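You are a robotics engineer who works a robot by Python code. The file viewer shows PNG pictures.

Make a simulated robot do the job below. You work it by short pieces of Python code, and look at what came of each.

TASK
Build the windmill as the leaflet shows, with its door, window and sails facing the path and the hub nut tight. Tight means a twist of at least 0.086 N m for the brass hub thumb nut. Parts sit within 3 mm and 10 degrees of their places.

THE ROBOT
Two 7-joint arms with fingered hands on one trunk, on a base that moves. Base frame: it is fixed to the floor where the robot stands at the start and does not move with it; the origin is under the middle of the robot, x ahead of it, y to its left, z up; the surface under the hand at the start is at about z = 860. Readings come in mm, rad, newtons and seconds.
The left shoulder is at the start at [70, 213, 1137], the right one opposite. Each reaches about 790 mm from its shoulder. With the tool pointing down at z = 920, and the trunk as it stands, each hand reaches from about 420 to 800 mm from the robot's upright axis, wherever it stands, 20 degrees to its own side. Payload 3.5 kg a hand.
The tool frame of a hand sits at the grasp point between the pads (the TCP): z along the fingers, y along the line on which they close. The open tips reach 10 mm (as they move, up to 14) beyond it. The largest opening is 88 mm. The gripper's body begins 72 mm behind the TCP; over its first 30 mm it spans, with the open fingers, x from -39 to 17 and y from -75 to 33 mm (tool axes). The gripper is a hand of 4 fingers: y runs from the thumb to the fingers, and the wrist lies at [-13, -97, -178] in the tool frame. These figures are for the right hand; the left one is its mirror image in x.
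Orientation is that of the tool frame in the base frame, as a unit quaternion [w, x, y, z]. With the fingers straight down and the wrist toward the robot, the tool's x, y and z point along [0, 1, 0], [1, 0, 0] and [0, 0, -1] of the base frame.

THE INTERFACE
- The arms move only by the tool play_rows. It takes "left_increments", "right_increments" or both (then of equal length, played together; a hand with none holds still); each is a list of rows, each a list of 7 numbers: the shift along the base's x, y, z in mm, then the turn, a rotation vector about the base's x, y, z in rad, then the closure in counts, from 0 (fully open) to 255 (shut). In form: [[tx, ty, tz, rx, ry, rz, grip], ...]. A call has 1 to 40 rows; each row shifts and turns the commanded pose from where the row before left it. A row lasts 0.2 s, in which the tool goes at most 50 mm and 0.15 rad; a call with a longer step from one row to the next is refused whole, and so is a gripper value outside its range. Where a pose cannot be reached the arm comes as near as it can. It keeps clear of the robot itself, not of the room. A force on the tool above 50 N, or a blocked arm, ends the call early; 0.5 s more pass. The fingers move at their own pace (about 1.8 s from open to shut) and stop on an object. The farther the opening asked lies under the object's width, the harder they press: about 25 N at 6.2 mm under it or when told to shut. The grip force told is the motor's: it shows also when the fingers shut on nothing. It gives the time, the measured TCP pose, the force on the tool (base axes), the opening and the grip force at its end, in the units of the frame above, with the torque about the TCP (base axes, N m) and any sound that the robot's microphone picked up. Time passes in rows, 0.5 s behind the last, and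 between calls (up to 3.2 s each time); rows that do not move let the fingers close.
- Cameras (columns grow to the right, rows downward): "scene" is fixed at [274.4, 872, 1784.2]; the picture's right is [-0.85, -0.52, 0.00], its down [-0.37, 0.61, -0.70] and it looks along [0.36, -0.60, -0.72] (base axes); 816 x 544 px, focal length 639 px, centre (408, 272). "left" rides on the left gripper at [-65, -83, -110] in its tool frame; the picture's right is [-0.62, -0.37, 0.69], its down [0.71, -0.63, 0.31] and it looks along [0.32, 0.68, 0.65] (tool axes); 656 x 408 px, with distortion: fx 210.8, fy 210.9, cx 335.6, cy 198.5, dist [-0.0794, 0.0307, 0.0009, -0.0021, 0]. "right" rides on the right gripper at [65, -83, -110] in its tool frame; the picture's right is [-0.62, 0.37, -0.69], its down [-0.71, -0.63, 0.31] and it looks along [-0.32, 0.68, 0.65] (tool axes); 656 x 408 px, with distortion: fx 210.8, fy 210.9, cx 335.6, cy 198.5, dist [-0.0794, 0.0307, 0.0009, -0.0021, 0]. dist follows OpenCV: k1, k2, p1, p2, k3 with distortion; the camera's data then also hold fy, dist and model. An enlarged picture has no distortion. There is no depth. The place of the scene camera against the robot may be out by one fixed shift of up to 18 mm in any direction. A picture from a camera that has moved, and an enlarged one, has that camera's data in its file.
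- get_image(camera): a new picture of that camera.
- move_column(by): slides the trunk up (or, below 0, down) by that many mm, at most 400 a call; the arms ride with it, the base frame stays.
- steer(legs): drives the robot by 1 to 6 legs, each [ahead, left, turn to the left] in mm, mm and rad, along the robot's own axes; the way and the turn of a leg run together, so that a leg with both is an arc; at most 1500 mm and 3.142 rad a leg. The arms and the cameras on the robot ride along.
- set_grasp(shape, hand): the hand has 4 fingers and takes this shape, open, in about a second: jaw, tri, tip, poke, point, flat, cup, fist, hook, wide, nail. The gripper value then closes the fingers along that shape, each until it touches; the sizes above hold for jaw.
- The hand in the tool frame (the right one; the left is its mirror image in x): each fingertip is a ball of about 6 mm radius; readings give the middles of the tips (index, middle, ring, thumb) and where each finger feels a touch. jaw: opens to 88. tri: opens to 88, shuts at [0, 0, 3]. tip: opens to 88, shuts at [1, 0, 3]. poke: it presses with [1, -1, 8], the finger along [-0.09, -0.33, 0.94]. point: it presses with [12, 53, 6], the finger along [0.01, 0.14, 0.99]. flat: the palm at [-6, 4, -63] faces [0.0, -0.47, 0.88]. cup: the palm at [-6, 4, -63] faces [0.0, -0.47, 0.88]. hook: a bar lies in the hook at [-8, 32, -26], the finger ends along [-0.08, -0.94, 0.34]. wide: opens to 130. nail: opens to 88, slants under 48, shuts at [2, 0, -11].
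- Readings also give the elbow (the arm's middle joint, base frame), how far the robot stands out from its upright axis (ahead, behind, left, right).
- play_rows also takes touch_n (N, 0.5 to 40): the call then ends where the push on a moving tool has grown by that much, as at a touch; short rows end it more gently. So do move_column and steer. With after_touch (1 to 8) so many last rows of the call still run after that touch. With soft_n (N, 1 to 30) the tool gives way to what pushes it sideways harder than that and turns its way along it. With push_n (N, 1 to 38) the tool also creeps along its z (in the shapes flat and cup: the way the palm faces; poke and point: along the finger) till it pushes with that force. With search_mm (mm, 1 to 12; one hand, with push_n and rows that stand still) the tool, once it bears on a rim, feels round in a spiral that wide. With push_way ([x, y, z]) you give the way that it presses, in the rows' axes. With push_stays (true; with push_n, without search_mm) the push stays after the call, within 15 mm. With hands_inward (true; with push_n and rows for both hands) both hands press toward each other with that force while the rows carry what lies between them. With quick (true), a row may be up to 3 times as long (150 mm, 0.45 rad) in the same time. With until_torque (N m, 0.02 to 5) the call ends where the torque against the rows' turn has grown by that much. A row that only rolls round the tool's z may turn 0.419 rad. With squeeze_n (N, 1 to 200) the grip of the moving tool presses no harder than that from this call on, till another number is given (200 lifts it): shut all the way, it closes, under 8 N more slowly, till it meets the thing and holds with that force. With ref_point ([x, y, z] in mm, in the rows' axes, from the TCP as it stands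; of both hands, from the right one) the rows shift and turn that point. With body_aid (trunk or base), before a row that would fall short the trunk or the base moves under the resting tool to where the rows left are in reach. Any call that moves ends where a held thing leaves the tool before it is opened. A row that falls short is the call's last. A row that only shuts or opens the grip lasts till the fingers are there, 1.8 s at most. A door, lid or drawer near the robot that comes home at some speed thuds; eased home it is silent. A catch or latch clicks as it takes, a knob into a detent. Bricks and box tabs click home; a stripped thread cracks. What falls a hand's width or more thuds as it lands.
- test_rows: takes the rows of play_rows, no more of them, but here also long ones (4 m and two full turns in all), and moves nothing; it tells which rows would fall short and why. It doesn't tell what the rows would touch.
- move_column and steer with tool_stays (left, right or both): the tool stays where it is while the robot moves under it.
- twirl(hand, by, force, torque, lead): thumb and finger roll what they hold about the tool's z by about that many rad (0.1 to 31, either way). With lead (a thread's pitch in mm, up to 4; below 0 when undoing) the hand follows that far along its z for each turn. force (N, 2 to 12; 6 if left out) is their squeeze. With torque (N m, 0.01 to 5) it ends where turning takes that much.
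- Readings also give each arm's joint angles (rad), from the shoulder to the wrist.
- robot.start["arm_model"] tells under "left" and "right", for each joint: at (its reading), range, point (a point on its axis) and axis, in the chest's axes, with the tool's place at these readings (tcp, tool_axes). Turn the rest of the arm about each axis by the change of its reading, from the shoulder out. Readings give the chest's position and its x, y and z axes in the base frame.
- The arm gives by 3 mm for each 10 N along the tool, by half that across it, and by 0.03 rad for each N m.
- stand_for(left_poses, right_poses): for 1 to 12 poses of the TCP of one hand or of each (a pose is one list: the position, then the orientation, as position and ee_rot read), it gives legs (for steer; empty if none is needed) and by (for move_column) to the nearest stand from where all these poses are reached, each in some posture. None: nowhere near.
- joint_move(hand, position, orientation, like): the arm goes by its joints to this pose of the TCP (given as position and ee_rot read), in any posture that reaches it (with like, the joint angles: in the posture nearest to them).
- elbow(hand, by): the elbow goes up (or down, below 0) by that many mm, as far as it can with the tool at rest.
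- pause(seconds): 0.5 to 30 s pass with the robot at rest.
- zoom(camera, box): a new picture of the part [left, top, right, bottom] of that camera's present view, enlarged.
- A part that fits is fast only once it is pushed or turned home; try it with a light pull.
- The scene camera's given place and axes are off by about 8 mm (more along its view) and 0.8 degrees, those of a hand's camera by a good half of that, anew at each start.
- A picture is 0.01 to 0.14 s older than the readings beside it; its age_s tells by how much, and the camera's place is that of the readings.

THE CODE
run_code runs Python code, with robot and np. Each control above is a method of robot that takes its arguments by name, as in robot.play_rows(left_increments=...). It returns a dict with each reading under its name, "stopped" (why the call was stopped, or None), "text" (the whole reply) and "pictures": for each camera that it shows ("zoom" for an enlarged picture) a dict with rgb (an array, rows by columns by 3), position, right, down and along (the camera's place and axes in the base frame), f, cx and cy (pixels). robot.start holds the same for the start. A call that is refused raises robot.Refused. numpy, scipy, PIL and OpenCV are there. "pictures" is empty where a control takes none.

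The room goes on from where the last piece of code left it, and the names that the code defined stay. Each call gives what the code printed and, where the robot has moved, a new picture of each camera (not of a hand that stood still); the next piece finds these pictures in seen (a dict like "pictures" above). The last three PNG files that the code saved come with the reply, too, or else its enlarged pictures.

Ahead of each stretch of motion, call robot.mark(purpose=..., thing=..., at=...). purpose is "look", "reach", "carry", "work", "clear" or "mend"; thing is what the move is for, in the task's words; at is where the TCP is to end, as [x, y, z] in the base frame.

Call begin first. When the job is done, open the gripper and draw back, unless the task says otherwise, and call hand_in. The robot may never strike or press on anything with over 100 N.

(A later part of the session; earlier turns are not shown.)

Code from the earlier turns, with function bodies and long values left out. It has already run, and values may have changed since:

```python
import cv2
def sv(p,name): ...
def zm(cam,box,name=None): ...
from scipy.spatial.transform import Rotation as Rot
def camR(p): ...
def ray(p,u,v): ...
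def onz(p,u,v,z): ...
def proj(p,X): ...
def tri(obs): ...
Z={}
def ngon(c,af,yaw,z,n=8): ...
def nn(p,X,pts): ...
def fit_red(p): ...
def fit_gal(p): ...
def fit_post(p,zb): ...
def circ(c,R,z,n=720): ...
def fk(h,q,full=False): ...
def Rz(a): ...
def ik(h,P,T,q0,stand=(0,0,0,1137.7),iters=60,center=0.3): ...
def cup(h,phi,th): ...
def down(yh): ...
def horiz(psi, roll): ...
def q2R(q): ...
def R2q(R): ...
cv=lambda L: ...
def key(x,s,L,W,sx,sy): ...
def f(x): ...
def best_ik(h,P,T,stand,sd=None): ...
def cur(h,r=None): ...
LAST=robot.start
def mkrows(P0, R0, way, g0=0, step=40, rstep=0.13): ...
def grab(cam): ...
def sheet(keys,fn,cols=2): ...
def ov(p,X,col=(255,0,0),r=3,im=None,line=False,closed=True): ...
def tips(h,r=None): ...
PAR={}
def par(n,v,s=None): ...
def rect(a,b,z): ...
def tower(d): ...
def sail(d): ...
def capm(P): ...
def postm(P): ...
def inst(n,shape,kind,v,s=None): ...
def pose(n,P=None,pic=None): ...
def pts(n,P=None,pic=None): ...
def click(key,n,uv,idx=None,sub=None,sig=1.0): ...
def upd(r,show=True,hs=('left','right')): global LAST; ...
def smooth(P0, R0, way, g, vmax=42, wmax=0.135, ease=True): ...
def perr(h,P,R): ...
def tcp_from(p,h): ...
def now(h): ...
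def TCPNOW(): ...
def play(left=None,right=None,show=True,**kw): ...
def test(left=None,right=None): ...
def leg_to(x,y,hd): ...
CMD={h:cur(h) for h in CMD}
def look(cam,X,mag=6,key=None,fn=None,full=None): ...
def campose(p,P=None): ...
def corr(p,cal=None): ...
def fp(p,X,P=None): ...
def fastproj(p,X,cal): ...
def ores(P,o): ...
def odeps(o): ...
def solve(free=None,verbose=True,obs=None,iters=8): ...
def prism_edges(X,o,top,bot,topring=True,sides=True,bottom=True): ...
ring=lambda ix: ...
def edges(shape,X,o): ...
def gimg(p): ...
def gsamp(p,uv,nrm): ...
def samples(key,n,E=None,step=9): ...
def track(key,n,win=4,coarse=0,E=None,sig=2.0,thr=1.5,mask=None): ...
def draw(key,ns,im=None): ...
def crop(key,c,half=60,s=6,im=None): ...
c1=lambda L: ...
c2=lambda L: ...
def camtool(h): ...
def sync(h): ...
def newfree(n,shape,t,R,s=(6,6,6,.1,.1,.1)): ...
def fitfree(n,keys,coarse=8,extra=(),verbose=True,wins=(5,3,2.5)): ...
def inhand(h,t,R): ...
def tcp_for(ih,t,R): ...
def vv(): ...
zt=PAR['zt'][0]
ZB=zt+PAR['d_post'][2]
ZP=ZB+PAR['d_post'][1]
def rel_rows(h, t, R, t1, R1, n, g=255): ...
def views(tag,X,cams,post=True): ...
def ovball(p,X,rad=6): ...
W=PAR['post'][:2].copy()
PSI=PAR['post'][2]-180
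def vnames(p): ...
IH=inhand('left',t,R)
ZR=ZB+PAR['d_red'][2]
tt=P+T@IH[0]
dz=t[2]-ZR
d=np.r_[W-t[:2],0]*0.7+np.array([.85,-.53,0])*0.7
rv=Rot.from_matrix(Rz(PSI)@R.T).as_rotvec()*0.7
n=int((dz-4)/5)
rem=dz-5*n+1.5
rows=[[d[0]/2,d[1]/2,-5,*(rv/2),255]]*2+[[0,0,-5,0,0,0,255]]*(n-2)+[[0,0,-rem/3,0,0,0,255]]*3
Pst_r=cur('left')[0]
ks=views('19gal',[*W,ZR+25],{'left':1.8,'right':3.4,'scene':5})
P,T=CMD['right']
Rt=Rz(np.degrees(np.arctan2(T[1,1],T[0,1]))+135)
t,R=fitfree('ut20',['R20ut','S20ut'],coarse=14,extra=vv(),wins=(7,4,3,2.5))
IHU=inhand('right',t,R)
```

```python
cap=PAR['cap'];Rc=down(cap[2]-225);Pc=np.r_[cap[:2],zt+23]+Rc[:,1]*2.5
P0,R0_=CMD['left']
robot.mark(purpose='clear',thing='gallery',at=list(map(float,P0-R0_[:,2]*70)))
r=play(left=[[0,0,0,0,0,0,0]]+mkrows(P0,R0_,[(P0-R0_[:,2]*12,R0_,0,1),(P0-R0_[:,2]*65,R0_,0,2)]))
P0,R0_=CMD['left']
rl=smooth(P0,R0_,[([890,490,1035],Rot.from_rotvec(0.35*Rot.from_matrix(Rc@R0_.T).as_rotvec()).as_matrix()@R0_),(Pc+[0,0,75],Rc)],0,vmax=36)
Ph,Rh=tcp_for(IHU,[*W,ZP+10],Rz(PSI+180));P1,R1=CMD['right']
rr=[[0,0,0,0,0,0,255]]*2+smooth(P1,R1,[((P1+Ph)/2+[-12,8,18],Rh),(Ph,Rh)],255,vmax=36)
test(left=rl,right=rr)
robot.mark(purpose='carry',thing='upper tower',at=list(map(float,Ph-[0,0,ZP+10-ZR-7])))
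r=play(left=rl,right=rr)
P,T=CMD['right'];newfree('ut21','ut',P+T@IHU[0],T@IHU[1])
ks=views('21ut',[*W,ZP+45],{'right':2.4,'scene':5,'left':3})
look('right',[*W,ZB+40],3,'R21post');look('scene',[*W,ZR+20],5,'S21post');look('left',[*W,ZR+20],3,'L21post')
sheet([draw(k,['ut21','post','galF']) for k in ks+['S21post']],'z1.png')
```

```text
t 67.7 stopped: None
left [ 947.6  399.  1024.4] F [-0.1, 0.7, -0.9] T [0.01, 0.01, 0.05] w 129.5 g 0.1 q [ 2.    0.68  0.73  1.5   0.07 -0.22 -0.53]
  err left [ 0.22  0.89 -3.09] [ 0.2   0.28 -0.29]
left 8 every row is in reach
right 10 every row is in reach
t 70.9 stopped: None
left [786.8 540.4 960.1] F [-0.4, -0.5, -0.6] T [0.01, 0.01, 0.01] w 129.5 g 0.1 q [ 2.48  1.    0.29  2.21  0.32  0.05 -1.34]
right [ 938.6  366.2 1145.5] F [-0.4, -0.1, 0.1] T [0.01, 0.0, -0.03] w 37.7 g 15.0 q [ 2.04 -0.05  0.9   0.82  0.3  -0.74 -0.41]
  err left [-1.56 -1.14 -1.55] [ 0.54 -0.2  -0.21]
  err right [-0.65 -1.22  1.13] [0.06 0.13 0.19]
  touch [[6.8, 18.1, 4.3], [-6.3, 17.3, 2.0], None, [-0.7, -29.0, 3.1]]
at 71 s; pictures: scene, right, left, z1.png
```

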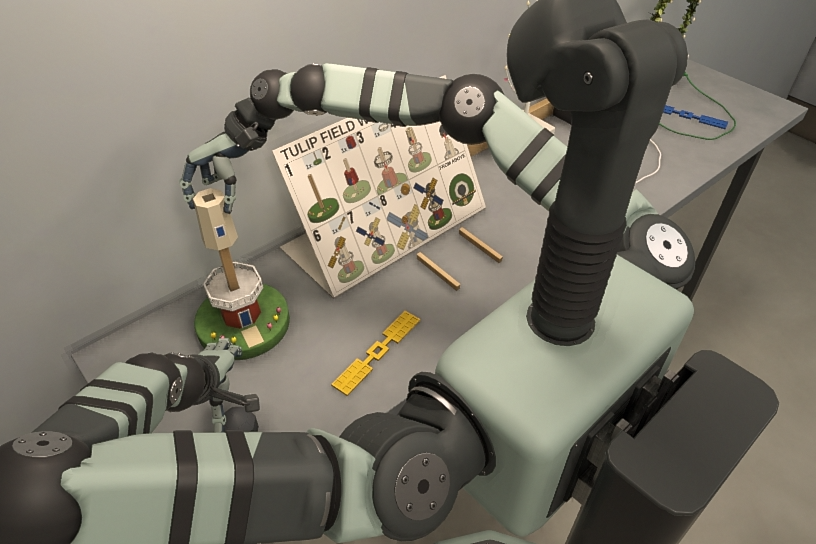

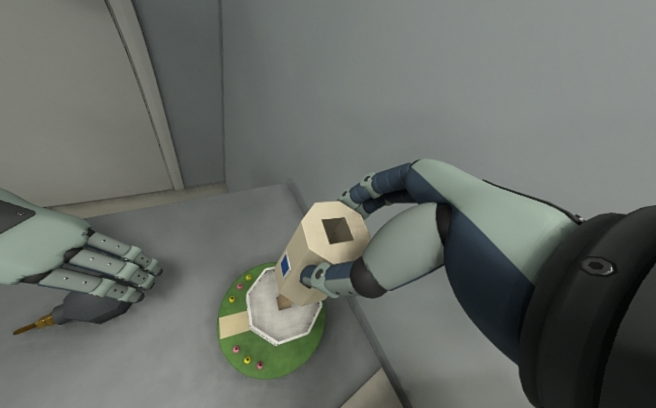

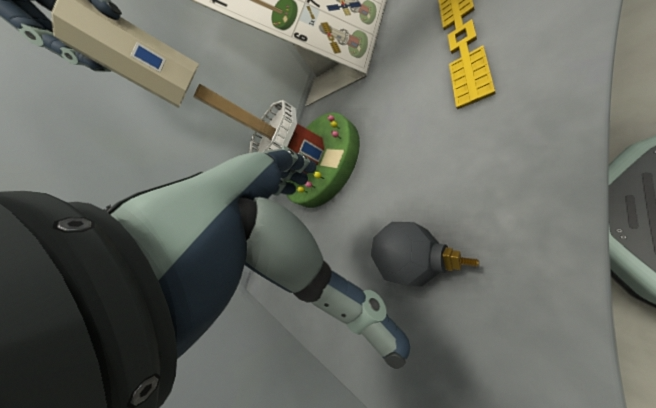

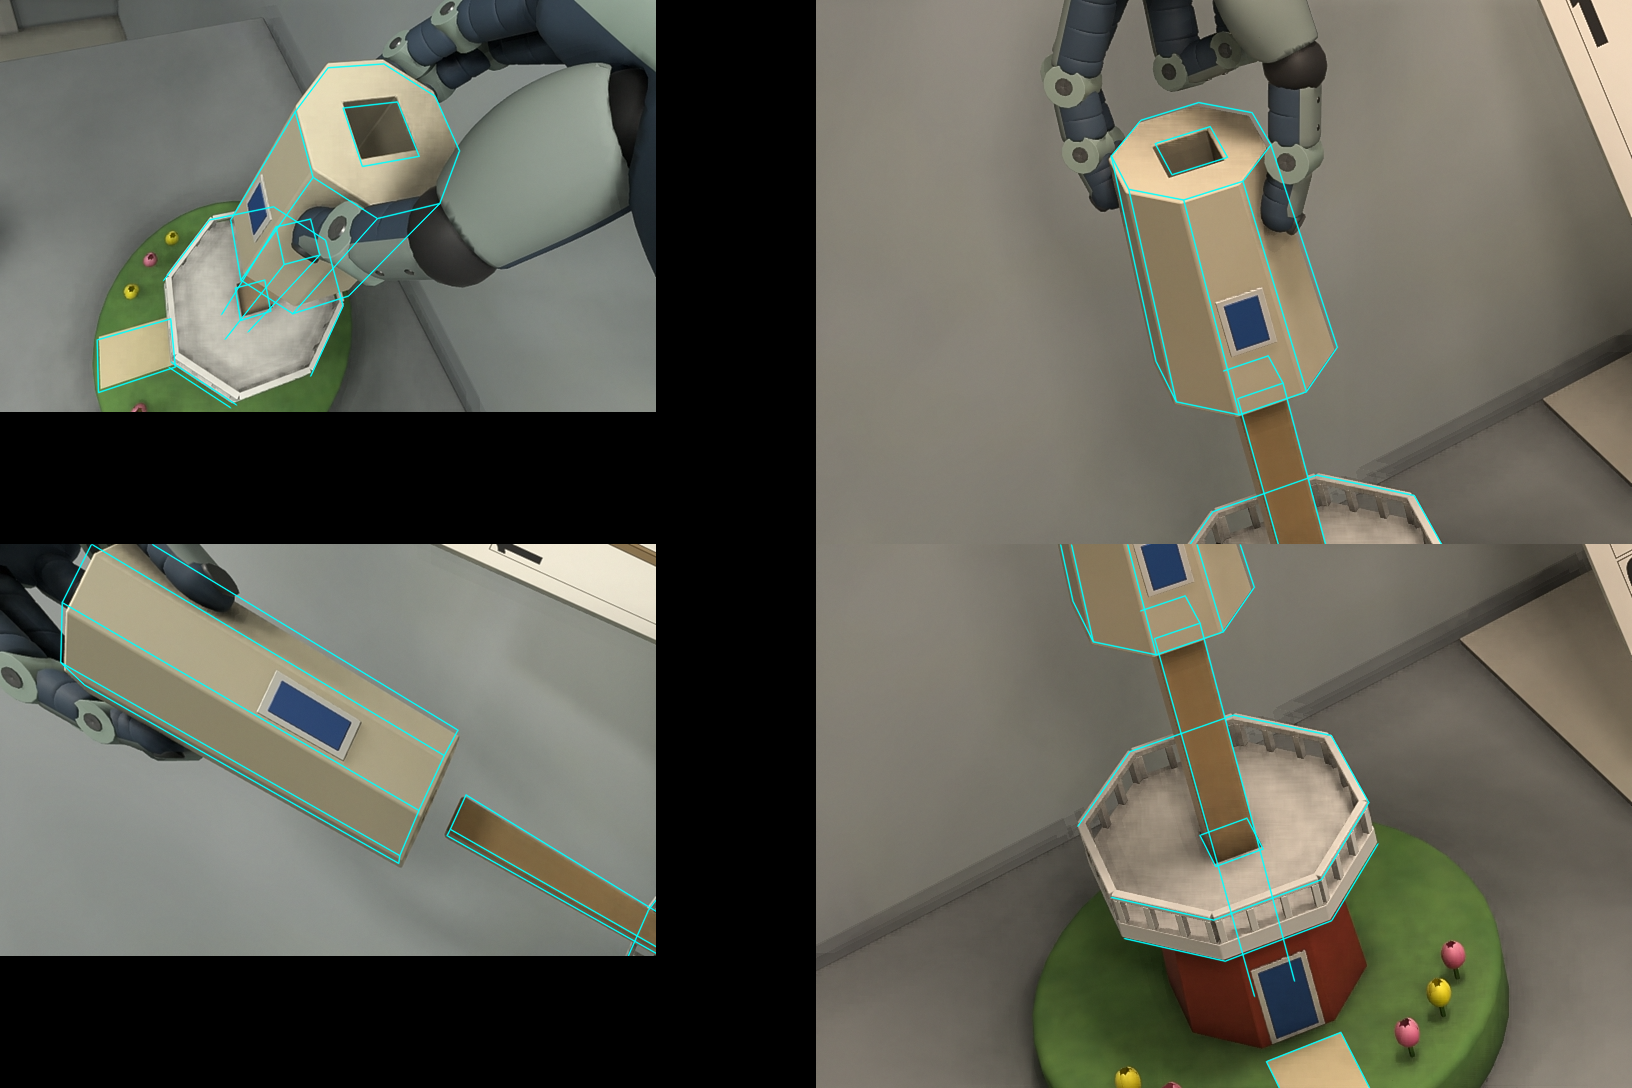

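```python
track('L21ut','post',4,coarse=6,mask=lambda m:m[:,0]<620);track('S21post','post',3,mask=lambda m:(m[:,1]>120)&(m[:,1]<300));track('R21post','post',3,coarse=5,E=ring([8,9,10,11]))
look('left',[*cap[:2],885],3,'L21cap');track('L21cap','cap',3,coarse=8)
solve(free=vv(),verbose=False)
fitfree('galF',['S21post','R21post','L21post'],coarse=3,extra=vv());print('gal seat',pose('galF')[0]-[*W,ZR])
t,R=fitfree('ut21',ks,coarse=8,extra=vv(),wins=(7,4,3,2.5));print('offset',t-[*W,ZP],PSI+180)
sheet([draw(k,['ut21','post']) for k in ks]+[draw('L21cap','cap')],'z1.png')
```

```text
galF [(110, 123), (54, 82), (50, 63)] {'S21post': 0.7, 'R21post': 0.6, 'L21post': 0.9} sd [0.22 0.2  0.26] [0.22 0.17 0.44]
  at [932.5  363.44 953.54] yaw -29.8 tilt [-0.15  0.08]
gal seat [0.22 0.05 0.85]
ut21 [(123, 147), (152, 155), (99, 101)] {'R21ut': 0.4, 'S21ut': 0.4, 'L21ut': 0.6} sd [0.17 0.15 0.14] [0.18 0.14 0.21]
  at [ 933.24  363.83 1076.17] yaw 149.96 tilt [-0.21  0.32]
offset [0.96 0.44 9.04] 150.38246657972437
at 71 s; pictures: z1.png
```

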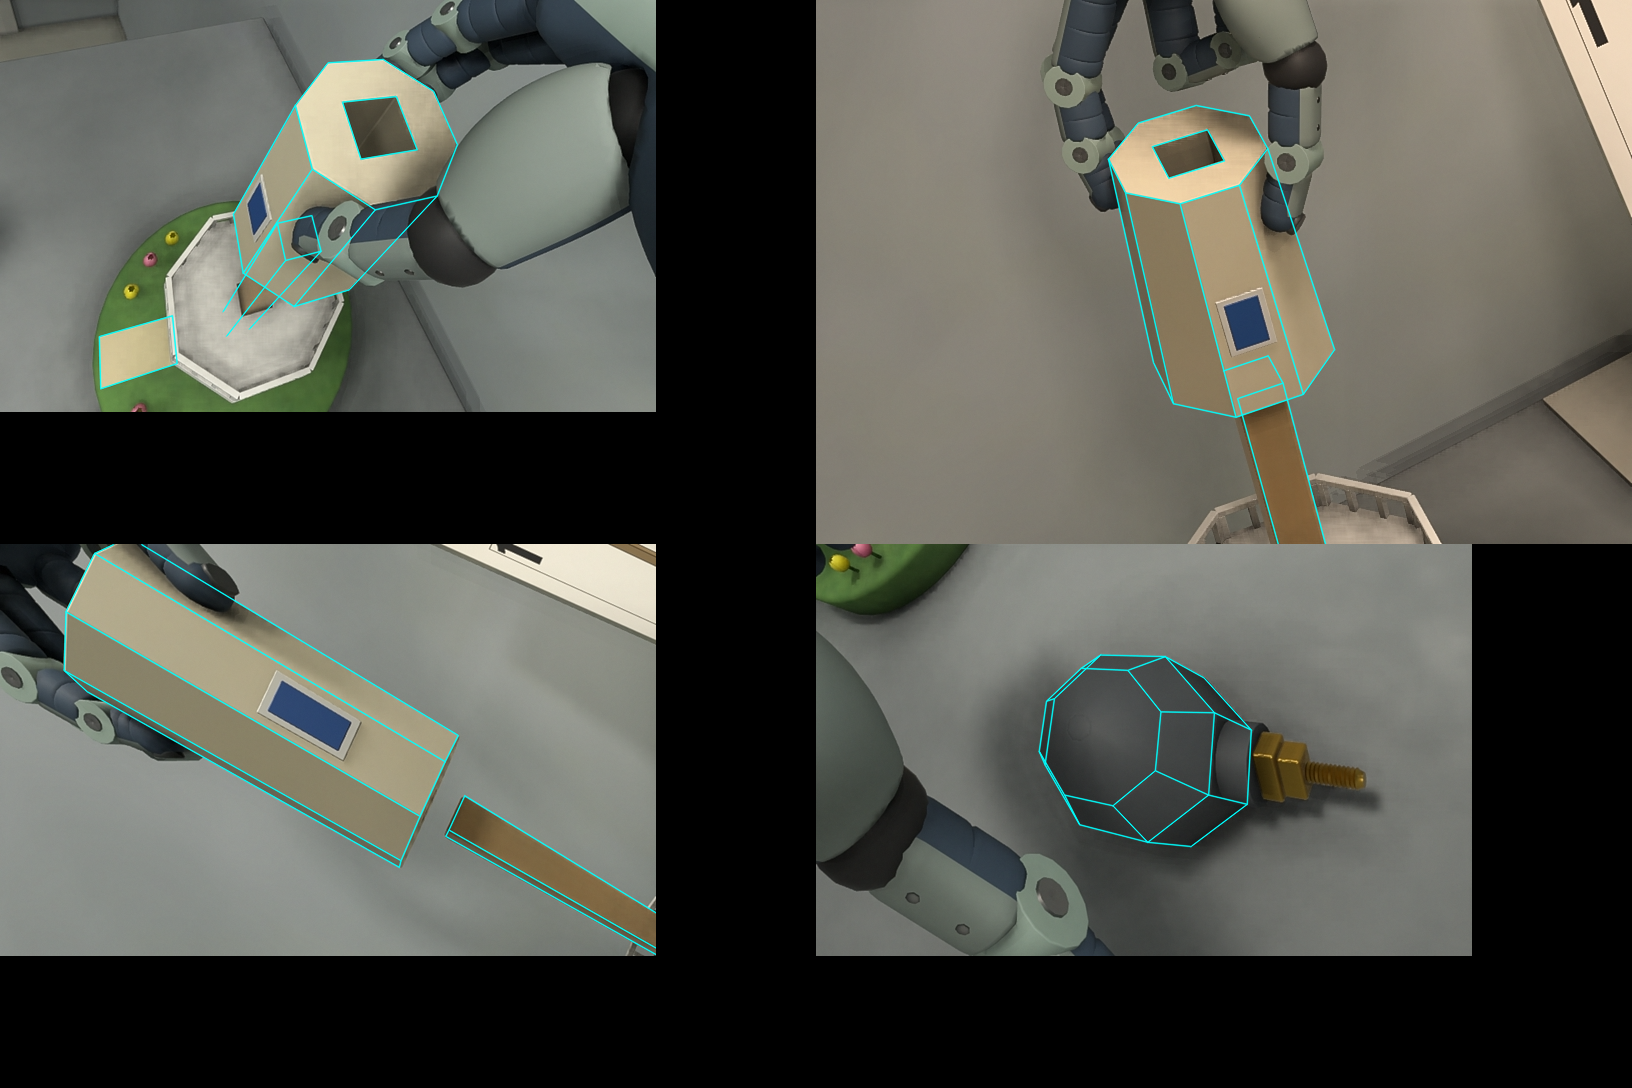

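```python
ZG=pose('galF')[0][2]+PAR['d_gal'][2]-0.3
rows,dR=rel_rows('right',t,R,[*W,ZP+3],Rz(PSI+180),2)
dz=ZP+3-ZG;n=int((dz-14)/5);rem=dz-10-5*n+2.5
rows+=[[0,0,-2.5,0,0,0,255]]*4+[[0,0,-5,0,0,0,255]]*n+[[0,0,-rem/4,0,0,0,255]]*4
print(len(rows),sum(w[2] for w in rows),t[2]-ZG);Pst_r=cur('right')[0]
r=play(right=rows,touch_n=5);print('went',cur('right')[0]-Pst_r)
newfree('utF','ut',np.r_[W,ZG],Rz(PSI+180))
ks=views('22ut',[*W,ZG+45],{'right':2.2,'scene':5,'left':3})
sheet([draw(k,['utF','post']) for k in ks],'z1.png')
```

```text
29 -118.52030867130509 116.00773778566997
t 77.5 stopped: stopped in row 29 (right hand): the force on the tool changed by as much as was asked; the commanded pose now lies on the row's line, as far along as the tool got
right [ 938.   365.  1029.9] F [0.9, 0.5, 1.9] T [-0.01, -0.03, -0.03] w 37.6 g 14.8 q [ 1.85 -0.03  0.85  0.9   0.2  -0.55 -0.47]
  touch [[6.1, 18.2, 2.9], [-6.9, 17.7, 3.3], None, [0.8, -28.8, 2.8]]
["stopped in row 29 (right hand): the force on the tool changed by as much as was asked; the commanded pose now lies on the row's line, as far along as the tool got"]
went [  -0.6   -1.2 -115.6]
at 78 s; pictures: scene, right, z1.png
```

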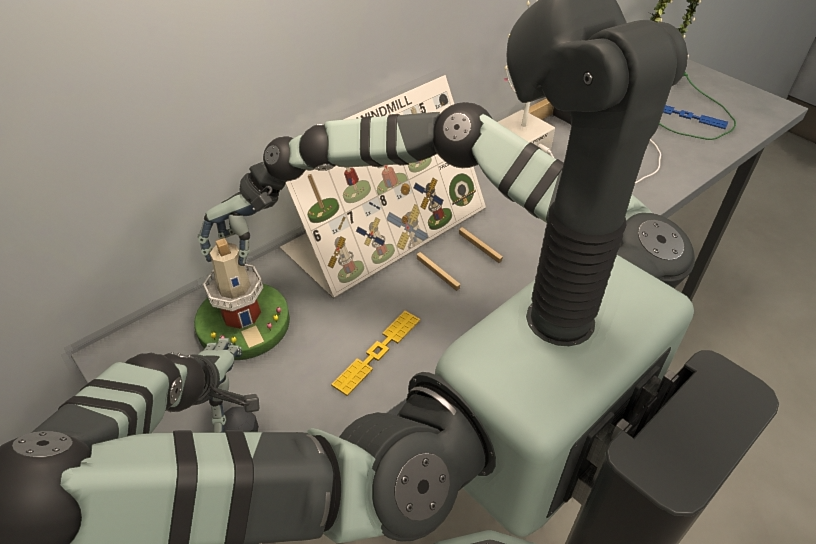

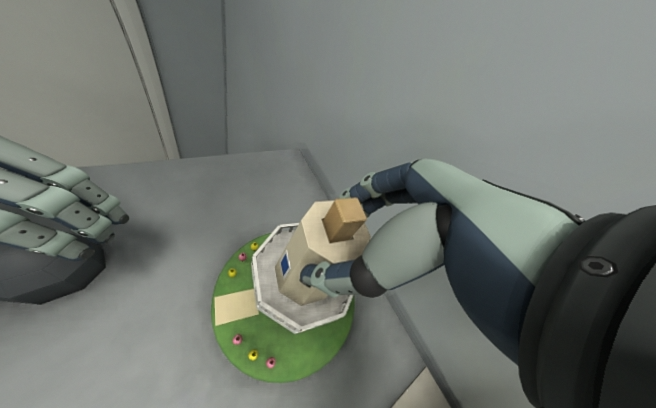

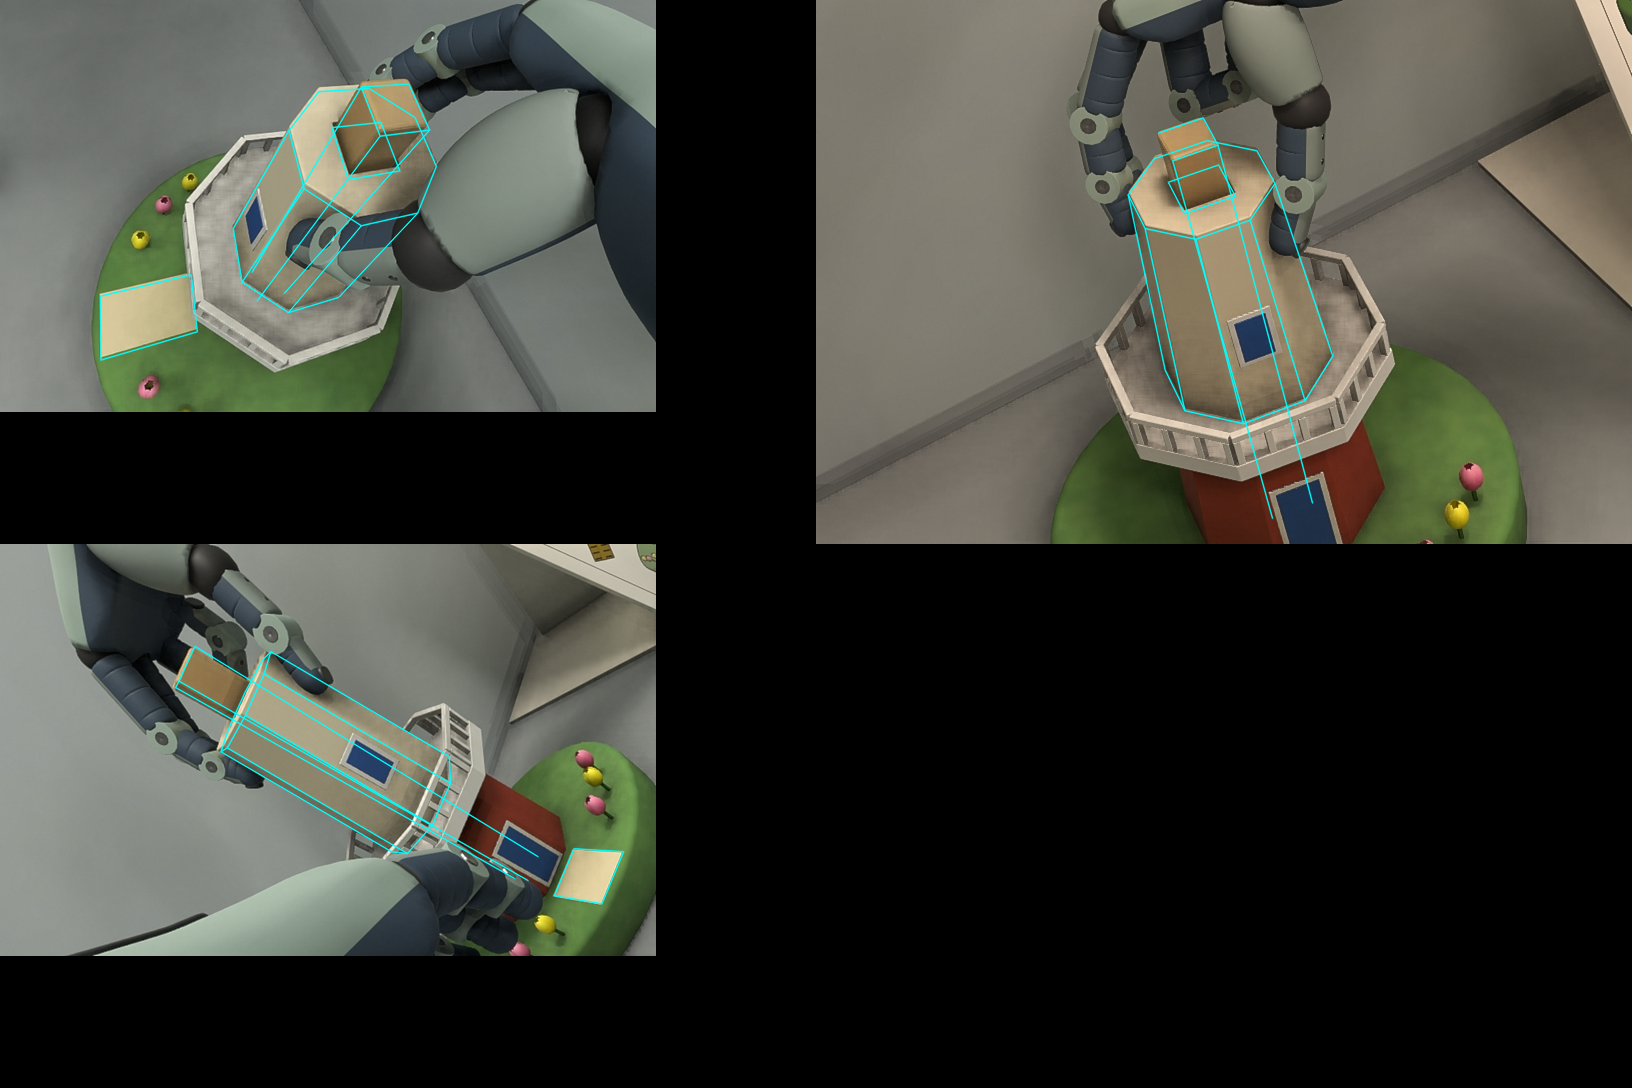

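```python
solve(verbose=['post','cap','zt','st1','ys'])
cap=PAR['cap'];zt=PAR['zt'][0];W=PAR['post'][:2].copy();PSI=PAR['post'][2]-180;ZB=zt+PAR['d_post'][2];ZP=ZB+PAR['d_post'][1]
Rc=down(cap[2]-225);Pc=np.r_[cap[:2],zt+22]+Rc[:,1]*2.5
P1,R1=CMD['right'];Pw=np.array([775,190,1130.])
robot.mark(purpose='clear',thing='upper tower',at=list(map(float,Pw)))
rr=[[0,0,0,0,0,0,0]]+smooth(P1,R1,[(P1-R1[:,2]*30,R1),(P1-R1[:,2]*75+[-12,-12,0],R1),(Pw,cup('right',108,62))],0,vmax=36);test(right=rr)
r=play(right=rr)
robot.mark(purpose='reach',thing='cap',at=list(map(float,Pc)))
r=upd(robot.set_grasp(shape='tri',hand='left'),show=False)
P0,R0_=CMD['left'];print(P0,now('left')[0],cur('left')[0])
look('left',[*cap[:2],885],3,'L23cap');track('L23cap','cap',3,coarse=8);solve(free=vv(),verbose=False);print(PAR[vv()[0]])
sv(draw('L23cap','cap'),'z1.png')
```

```text
{'S0bar:bar2': 1.1, 'S0lh:tip2': 1.5, 'L6cap:cap': 1.1, 'R13post:post': 1.5, 'L21ut:post': 1.3, 'S21post:post': 1.8}
scene [-2.75  2.4   6.49] [0.49 0.63 0.17] +- [1.14 0.82 1.28] [0.04 0.05 0.05]
left [-3.83  4.86  4.44] [ 0.19  0.02 -0.07] +- [0.47 0.5  0.59] [0.07 0.07 0.07]
right [-2.84  4.19  1.52] [ 0.26 -0.28 -0.26] +- [0.56 0.55 0.65] [0.05 0.06 0.06]
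zt [860.93] +- [0.66]
post [932.19 363.35 150.32] +- [0.65 0.75 0.12]
ys [683.   289.09  84.16] +- [0.49 0.6  0.08]
cap [784.26 541.26 166.88] +- [0.71 0.78 0.1 ]
st1 [-0.69  0.52  0.02] +- [0.65 0.72 0.07]
right 11 every row is in reach
t 82.2 stopped: None
right [ 769.4  189.1 1127.3] F [-0.1, 0.5, 0.4] T [0.03, 0.0, -0.01] w 86.8 g 0.0 q [ 2.4   0.72  0.71  1.75  0.28 -0.57 -0.63]
  err right [5.6 0.9 2.7] [-0.28  0.06 -0.26]
[785.24 539.26 958.55] [786.33 537.88 960.8 ] [786.7 539.9 960.2]
[ 0.55  0.09 -0.12 -0.    0.   -0.  ]
at 83 s; pictures: scene, right, left, z1.png
```

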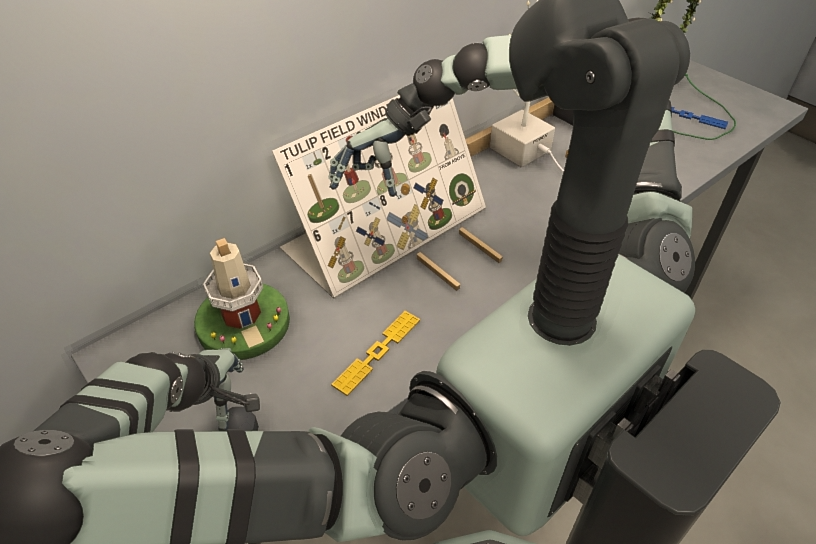

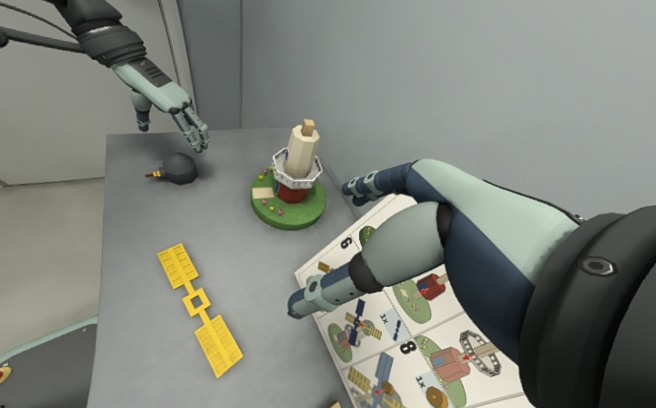

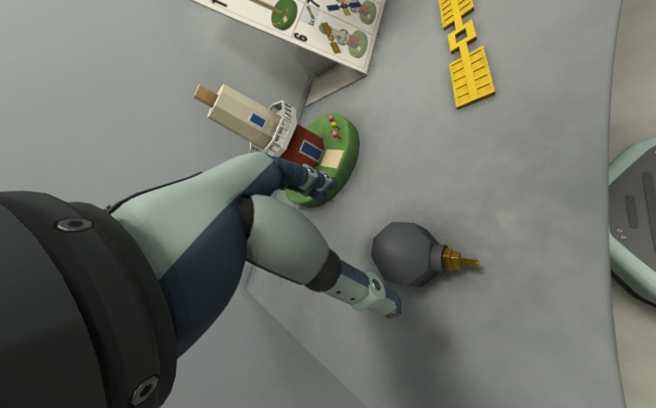

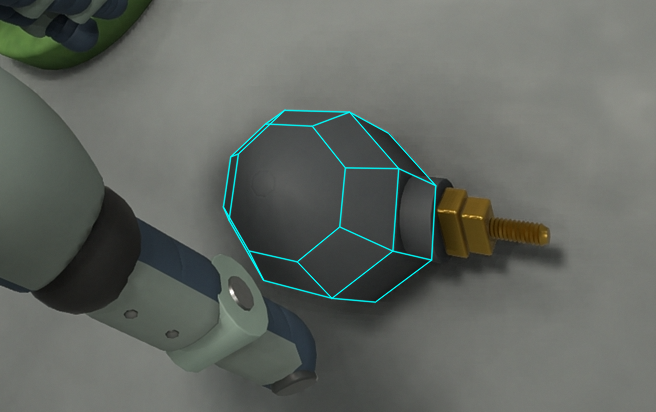

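```python
sync('left');P0,R0_=CMD['left']
rows=smooth(P0,R0_,[(Pc+[0,0,30],Rc),(Pc,Rc)],0,vmax=26);test(left=rows)
r=play(left=rows+[[0,0,0,0,0,0,255]]*2,squeeze_n=16);print(r['left_fingertips'],r.get('left_mean force'))
look('left',[*cap[:2],885],2.0,'L24cap');look('right',[*cap[:2],890],6,'R24cap')
newfree('cap24','cap',*pose('cap'));t,R=fitfree('cap24',['L24cap','R24cap'],coarse=10,wins=(7,4,3,2.5))
sheet([draw(k,'cap24') for k in ('L24cap','R24cap')],'z1.png')
```

```text
left 4 every row is in reach
t 86.2 stopped: None
left [786.3 539.  881.8] F [-0.6, -0.4, -1.0] T [-0.02, 0.01, 0.01] w 49.6 g 15.8 q [ 2.14  0.95  0.32  2.1   0.11  0.17 -1.46]
  err left [-0.72  0.14  1.13] [-0.25  0.05 -0.28]
  touch [[-7.3, 27.5, 2.9], [7.6, 28.4, 3.2], None, [0.5, -27.9, 2.1]]
[[-7.9, 30.7, 3.8], [6.6, 31.4, 3.5], [20.6, -5.5, -48.6], [0.6, -32.0, 2.0]] [0.18, -0.11, 0.21]
cap24 [(77, 153), (99, 169)] {'L24cap': 1.7, 'R24cap': 1.1} sd [0.17 0.18 0.12] [0.42 0.42 0.3 ]
  at [786.5  537.73 860.3 ] yaw 164.89 tilt [ 0.57 -0.53]
at 86 s; pictures: scene, left, z1.png
```

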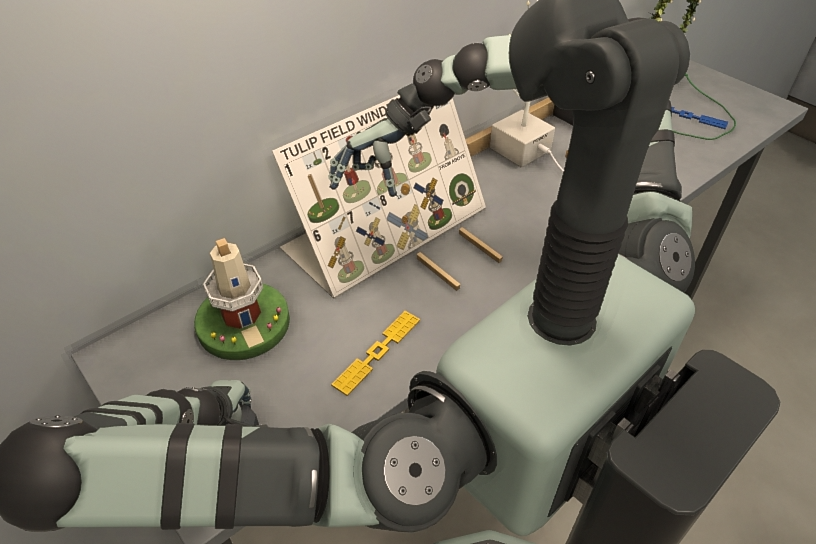

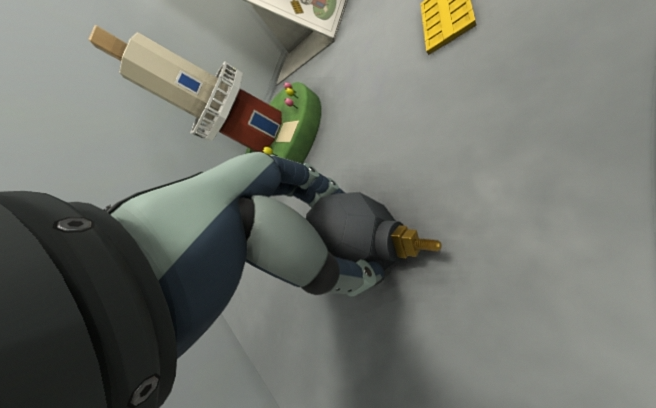

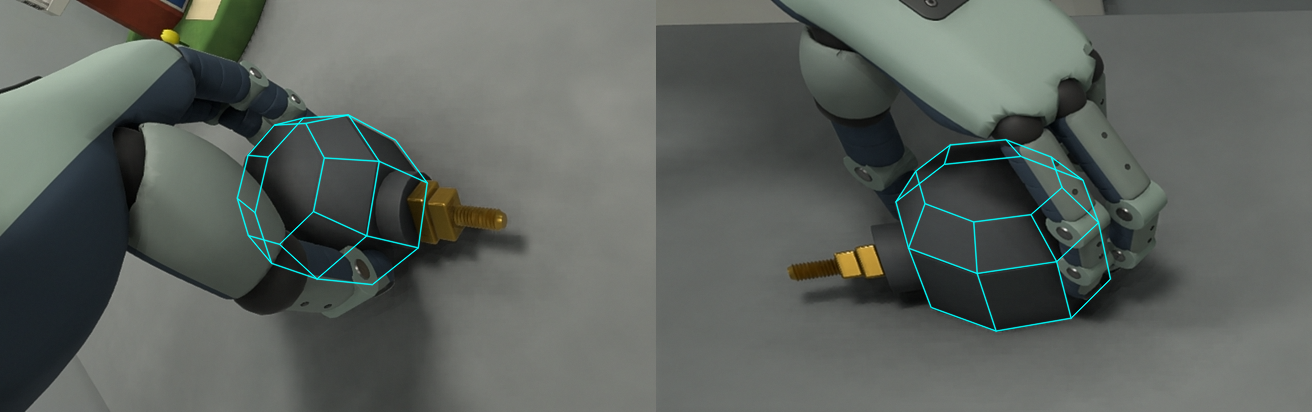

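```python
_edges0=edges
def edges(shape,X,o):
    E=_edges0(shape,X,o)
    if shape=='cap':
        E=E+prism_edges(X,o,[30,31,32,33],[26,27,28,29],bottom=False)[0]+prism_edges(X,o,[38,39,40,41],[34,35,36,37],bottom=False)[0]
    return E
X=pts('cap24');look('left',X[38:42].mean(0),6,'L24key')
im=ov(Z['L24key'],X[25:],r=1.2);sv(cv2.resize(im[56:356,130:580],None,fx=3,fy=3,interpolation=cv2.INTER_CUBIC),'z1.png')
```

```text
at 86 s; pictures: z1.png
```

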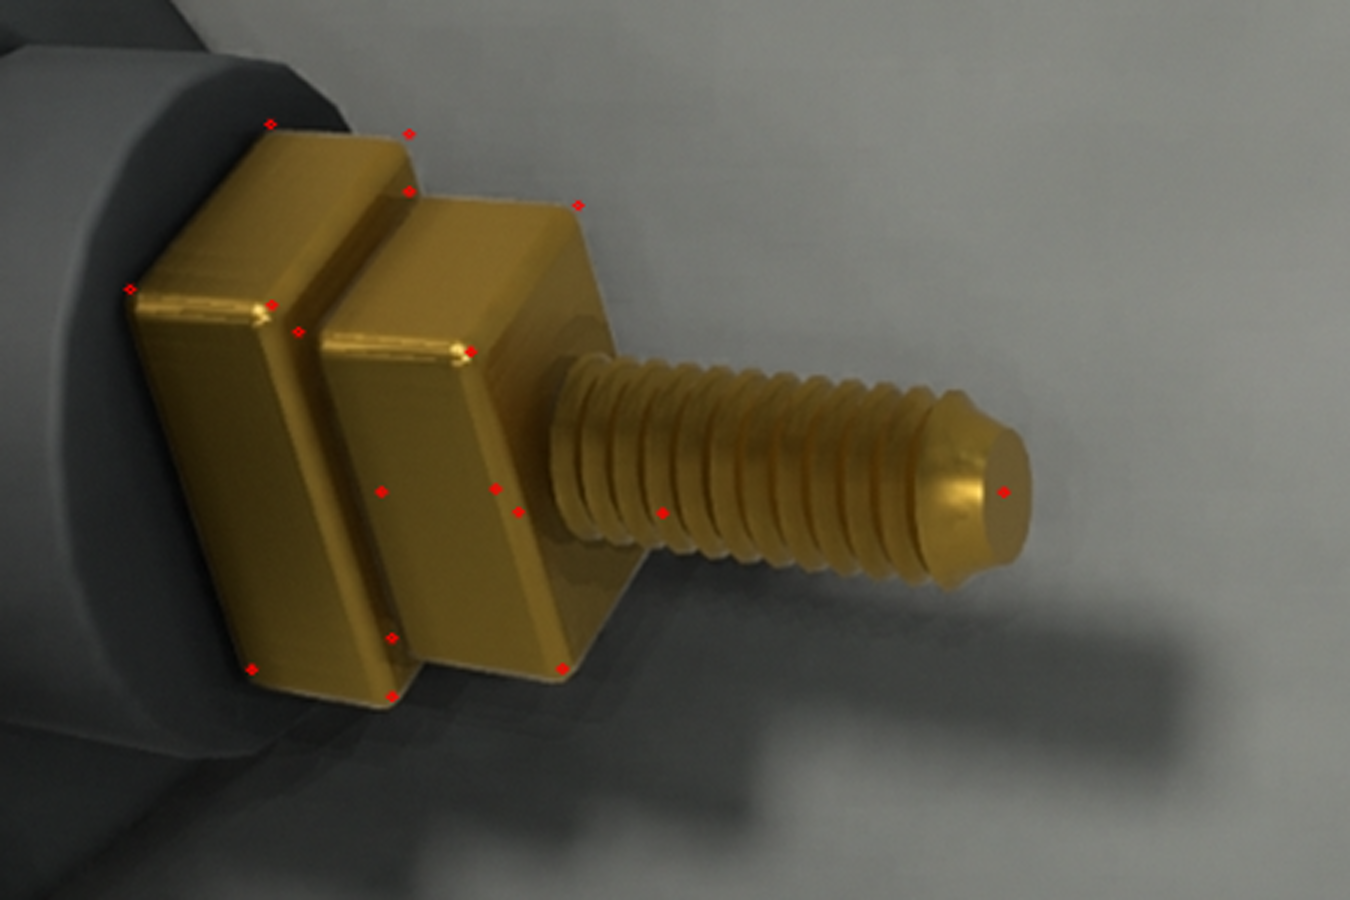

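```python
c3=lambda L:[(130+(u+.5)/3-.5,56+(v+.5)/3-.5) for u,v in L]
KEYUV=c3([(128,300),(270,129),(246,684),(272,316),(408,138),(388,712),(472,356),(576,206),(566,686),(1007,496)]);KEYIX=[26,29,27,30,33,31,38,41,39,25]
click('L24key','cap24',KEYUV,idx=KEYIX,sig=1.5)
solve(free=['cap24','d_key','cap'],verbose=['d_key','cap24']);t,R=fitfree('cap24',['L24cap','R24cap'],coarse=0,wins=(3,2.5))
IH=inhand('left',t,R);print(IH[0])
Ph,Rh=tcp_for(IH,[*W,ZP+10],Rz(PSI+180));ZU=ZG+PAR['d_ut'][2]
robot.mark(purpose='carry',thing='cap',at=list(map(float,Ph-[0,0,ZP+10-ZU])))
P0,R0_=CMD['left']
rows=smooth(P0,R0_,[(P0+[2,-2,35],R0_),([830,485,1060],Rz(-8)@R0_),([885,420,1112],Rh),(Ph,Rh)],255,vmax=36);test(left=rows)
r=play(left=rows)
P,T=CMD['left'];newfree('cap25','cap',P+T@IH[0],T@IH[1])
ks=views('25cap',[*(W+np.array([-12,7])),ZP+25],{'left':2.0,'right':4,'scene':6})
look('right',[*W,975],3.4,'R25post');look('left',[*W,ZG],2.0,'L25post');look('left',pts('cap25')[38:42].mean(0),6,'L25key')
sheet([draw(k,['cap25','utF']) for k in ks]+[draw('L25post',['utF','galF','post'])],'z1.png')
```

```text
{'cap:cap': 0.9, 'R5cap:cap': 0.6, 'L5cap:cap': 1.0, 'L6cap:cap': 1.0, 'L21cap:cap': 0.9, 'L23cap:cap': 0.8, 'L24cap:cap24': 1.7, 'R24cap:cap24': 1.2, 'L24key:cap24': 1.2}
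cap24 [786.6  537.89 860.26   0.01  -0.01   2.87] +- [0.14 0.17 0.12 0.01 0.01 0.  ]
d_key [15.93 36.08 41.24 47.11 60.34 15.51 10.45 12.54  8.33] +- [0.12 0.08 0.08 0.07 0.09 0.14 0.14 0.19 0.2 ]
cap24 [(114, 200), (117, 187)] {'L24key': 1.1, 'L24cap': 1.2, 'R24cap': 1.4} sd [0.12 0.16 0.11] [0.31 0.37 0.14]
  at [786.73 538.08 860.24] yaw 164.86 tilt [ 0.25 -0.9 ]
[ 0.41  1.51 22.69]
left 12 every row is in reach
t 89.2 stopped: None
left [ 930.2  365.7 1100.4] F [0.5, 0.0, -0.4] T [0.01, 0.04, 0.01] w 48.1 g 16.2 q [ 2.22  0.35  0.66  1.27  0.24 -0.67 -1.14]
  err left [ 1.15 -0.66 -0.1 ] [-0.03  0.12  0.09]
  touch [[-7.5, 26.3, 3.8], [6.9, 26.9, 3.0], None, [-0.3, -27.6, 2.5]]
at 89 s; pictures: scene, left, z1.png
```

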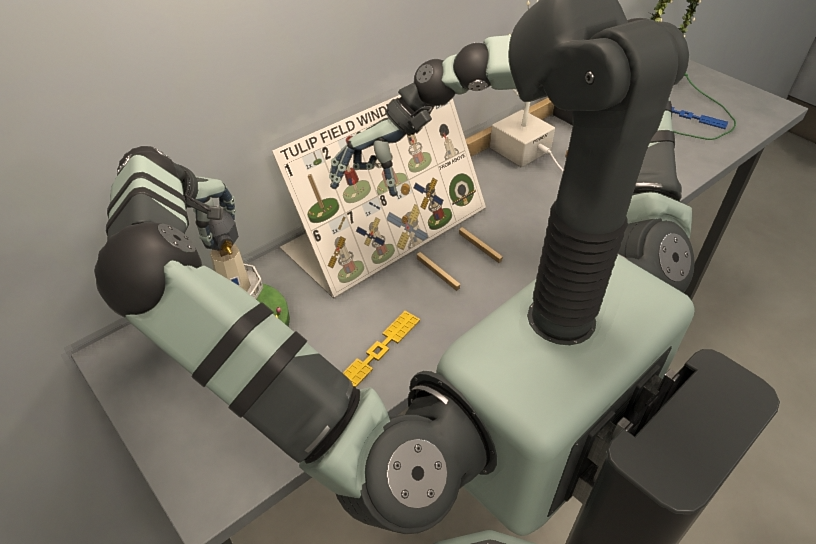

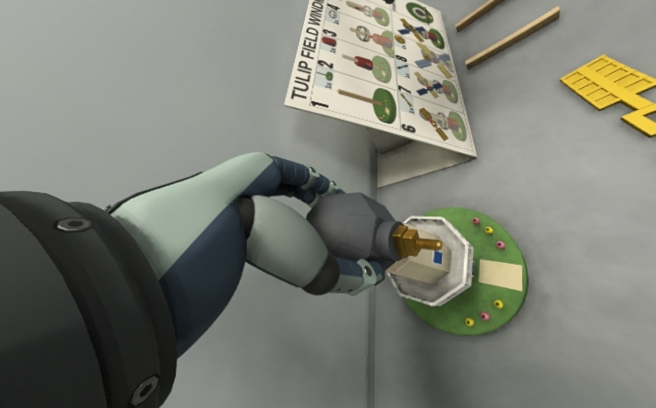

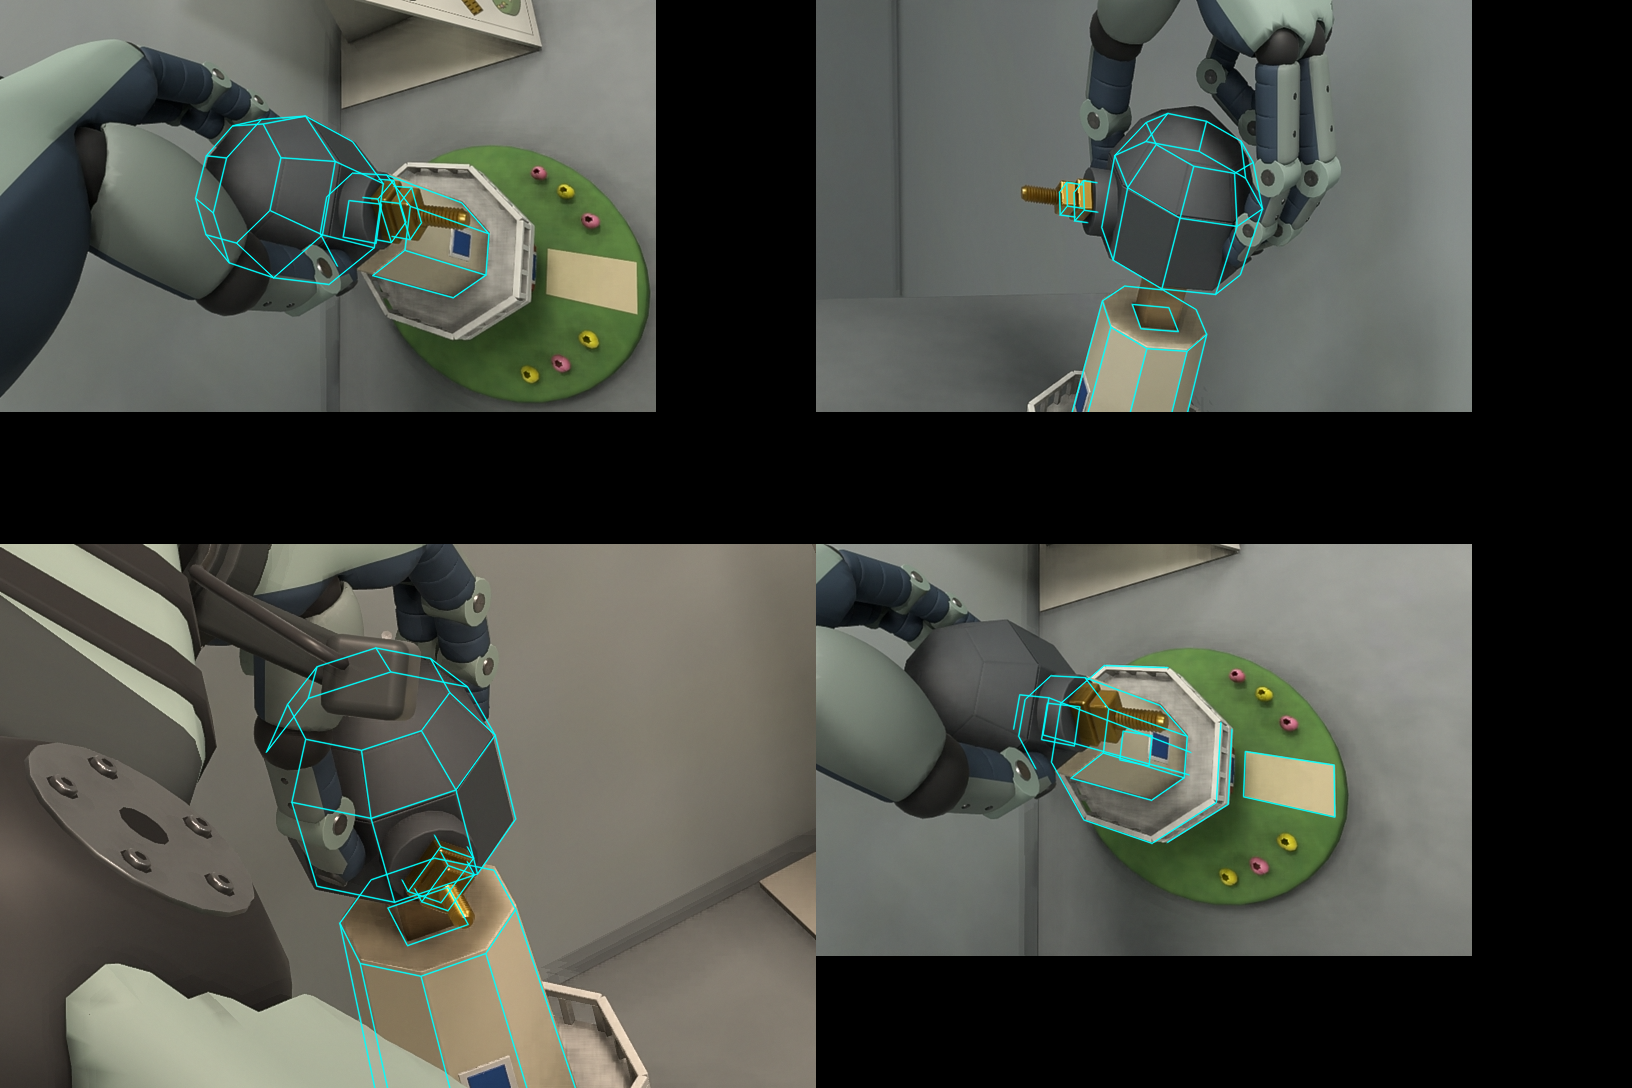

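```python
fitfree('utF',['S22ut','R25post'],coarse=3,extra=vv())
track('R25post','post',3,coarse=3,E=ring([8,9,10,11]));track('R25post','galF',3,coarse=3);track('L25post','post',3,coarse=3,E=ring([8,9,10,11]));track('L25post','galF',3,coarse=3,mask=lambda m:m[:,0]>290)
track('R25cap','utF',3,coarse=2)
solve(free=vv(),verbose=False)
t,R=fitfree('cap25',ks+['L25key'],coarse=6,extra=vv(),wins=(6,4,3,2.5));print('offset',t-[*W,ZP],PSI+180)
sheet([draw(k,['cap25']) for k in ks+['L25key']],'z1.png')
```

```text
utF [(124, 146), (108, 118)] {'S22ut': 0.4, 'R25post': 0.4} sd [0.63 0.5  0.76] [0.26 0.21 0.3 ]
  at [931.83 363.17 961.82] yaw 150.33 tilt [ 0.15 -0.13]
cap25 [(119, 200), (135, 198), (143, 251), (119, 221)] {'L25cap': 1.3, 'R25cap': 0.9, 'S25cap': 1.0, 'L25key': 0.5} sd [0.12 0.12 0.14] [0.16 0.2  0.12]
  at [ 931.38  364.85 1078.71] yaw 150.87 tilt [-0.42  0.51]
offset [-0.81  1.5  11.07] 150.31943909879405
at 89 s; pictures: z1.png
```

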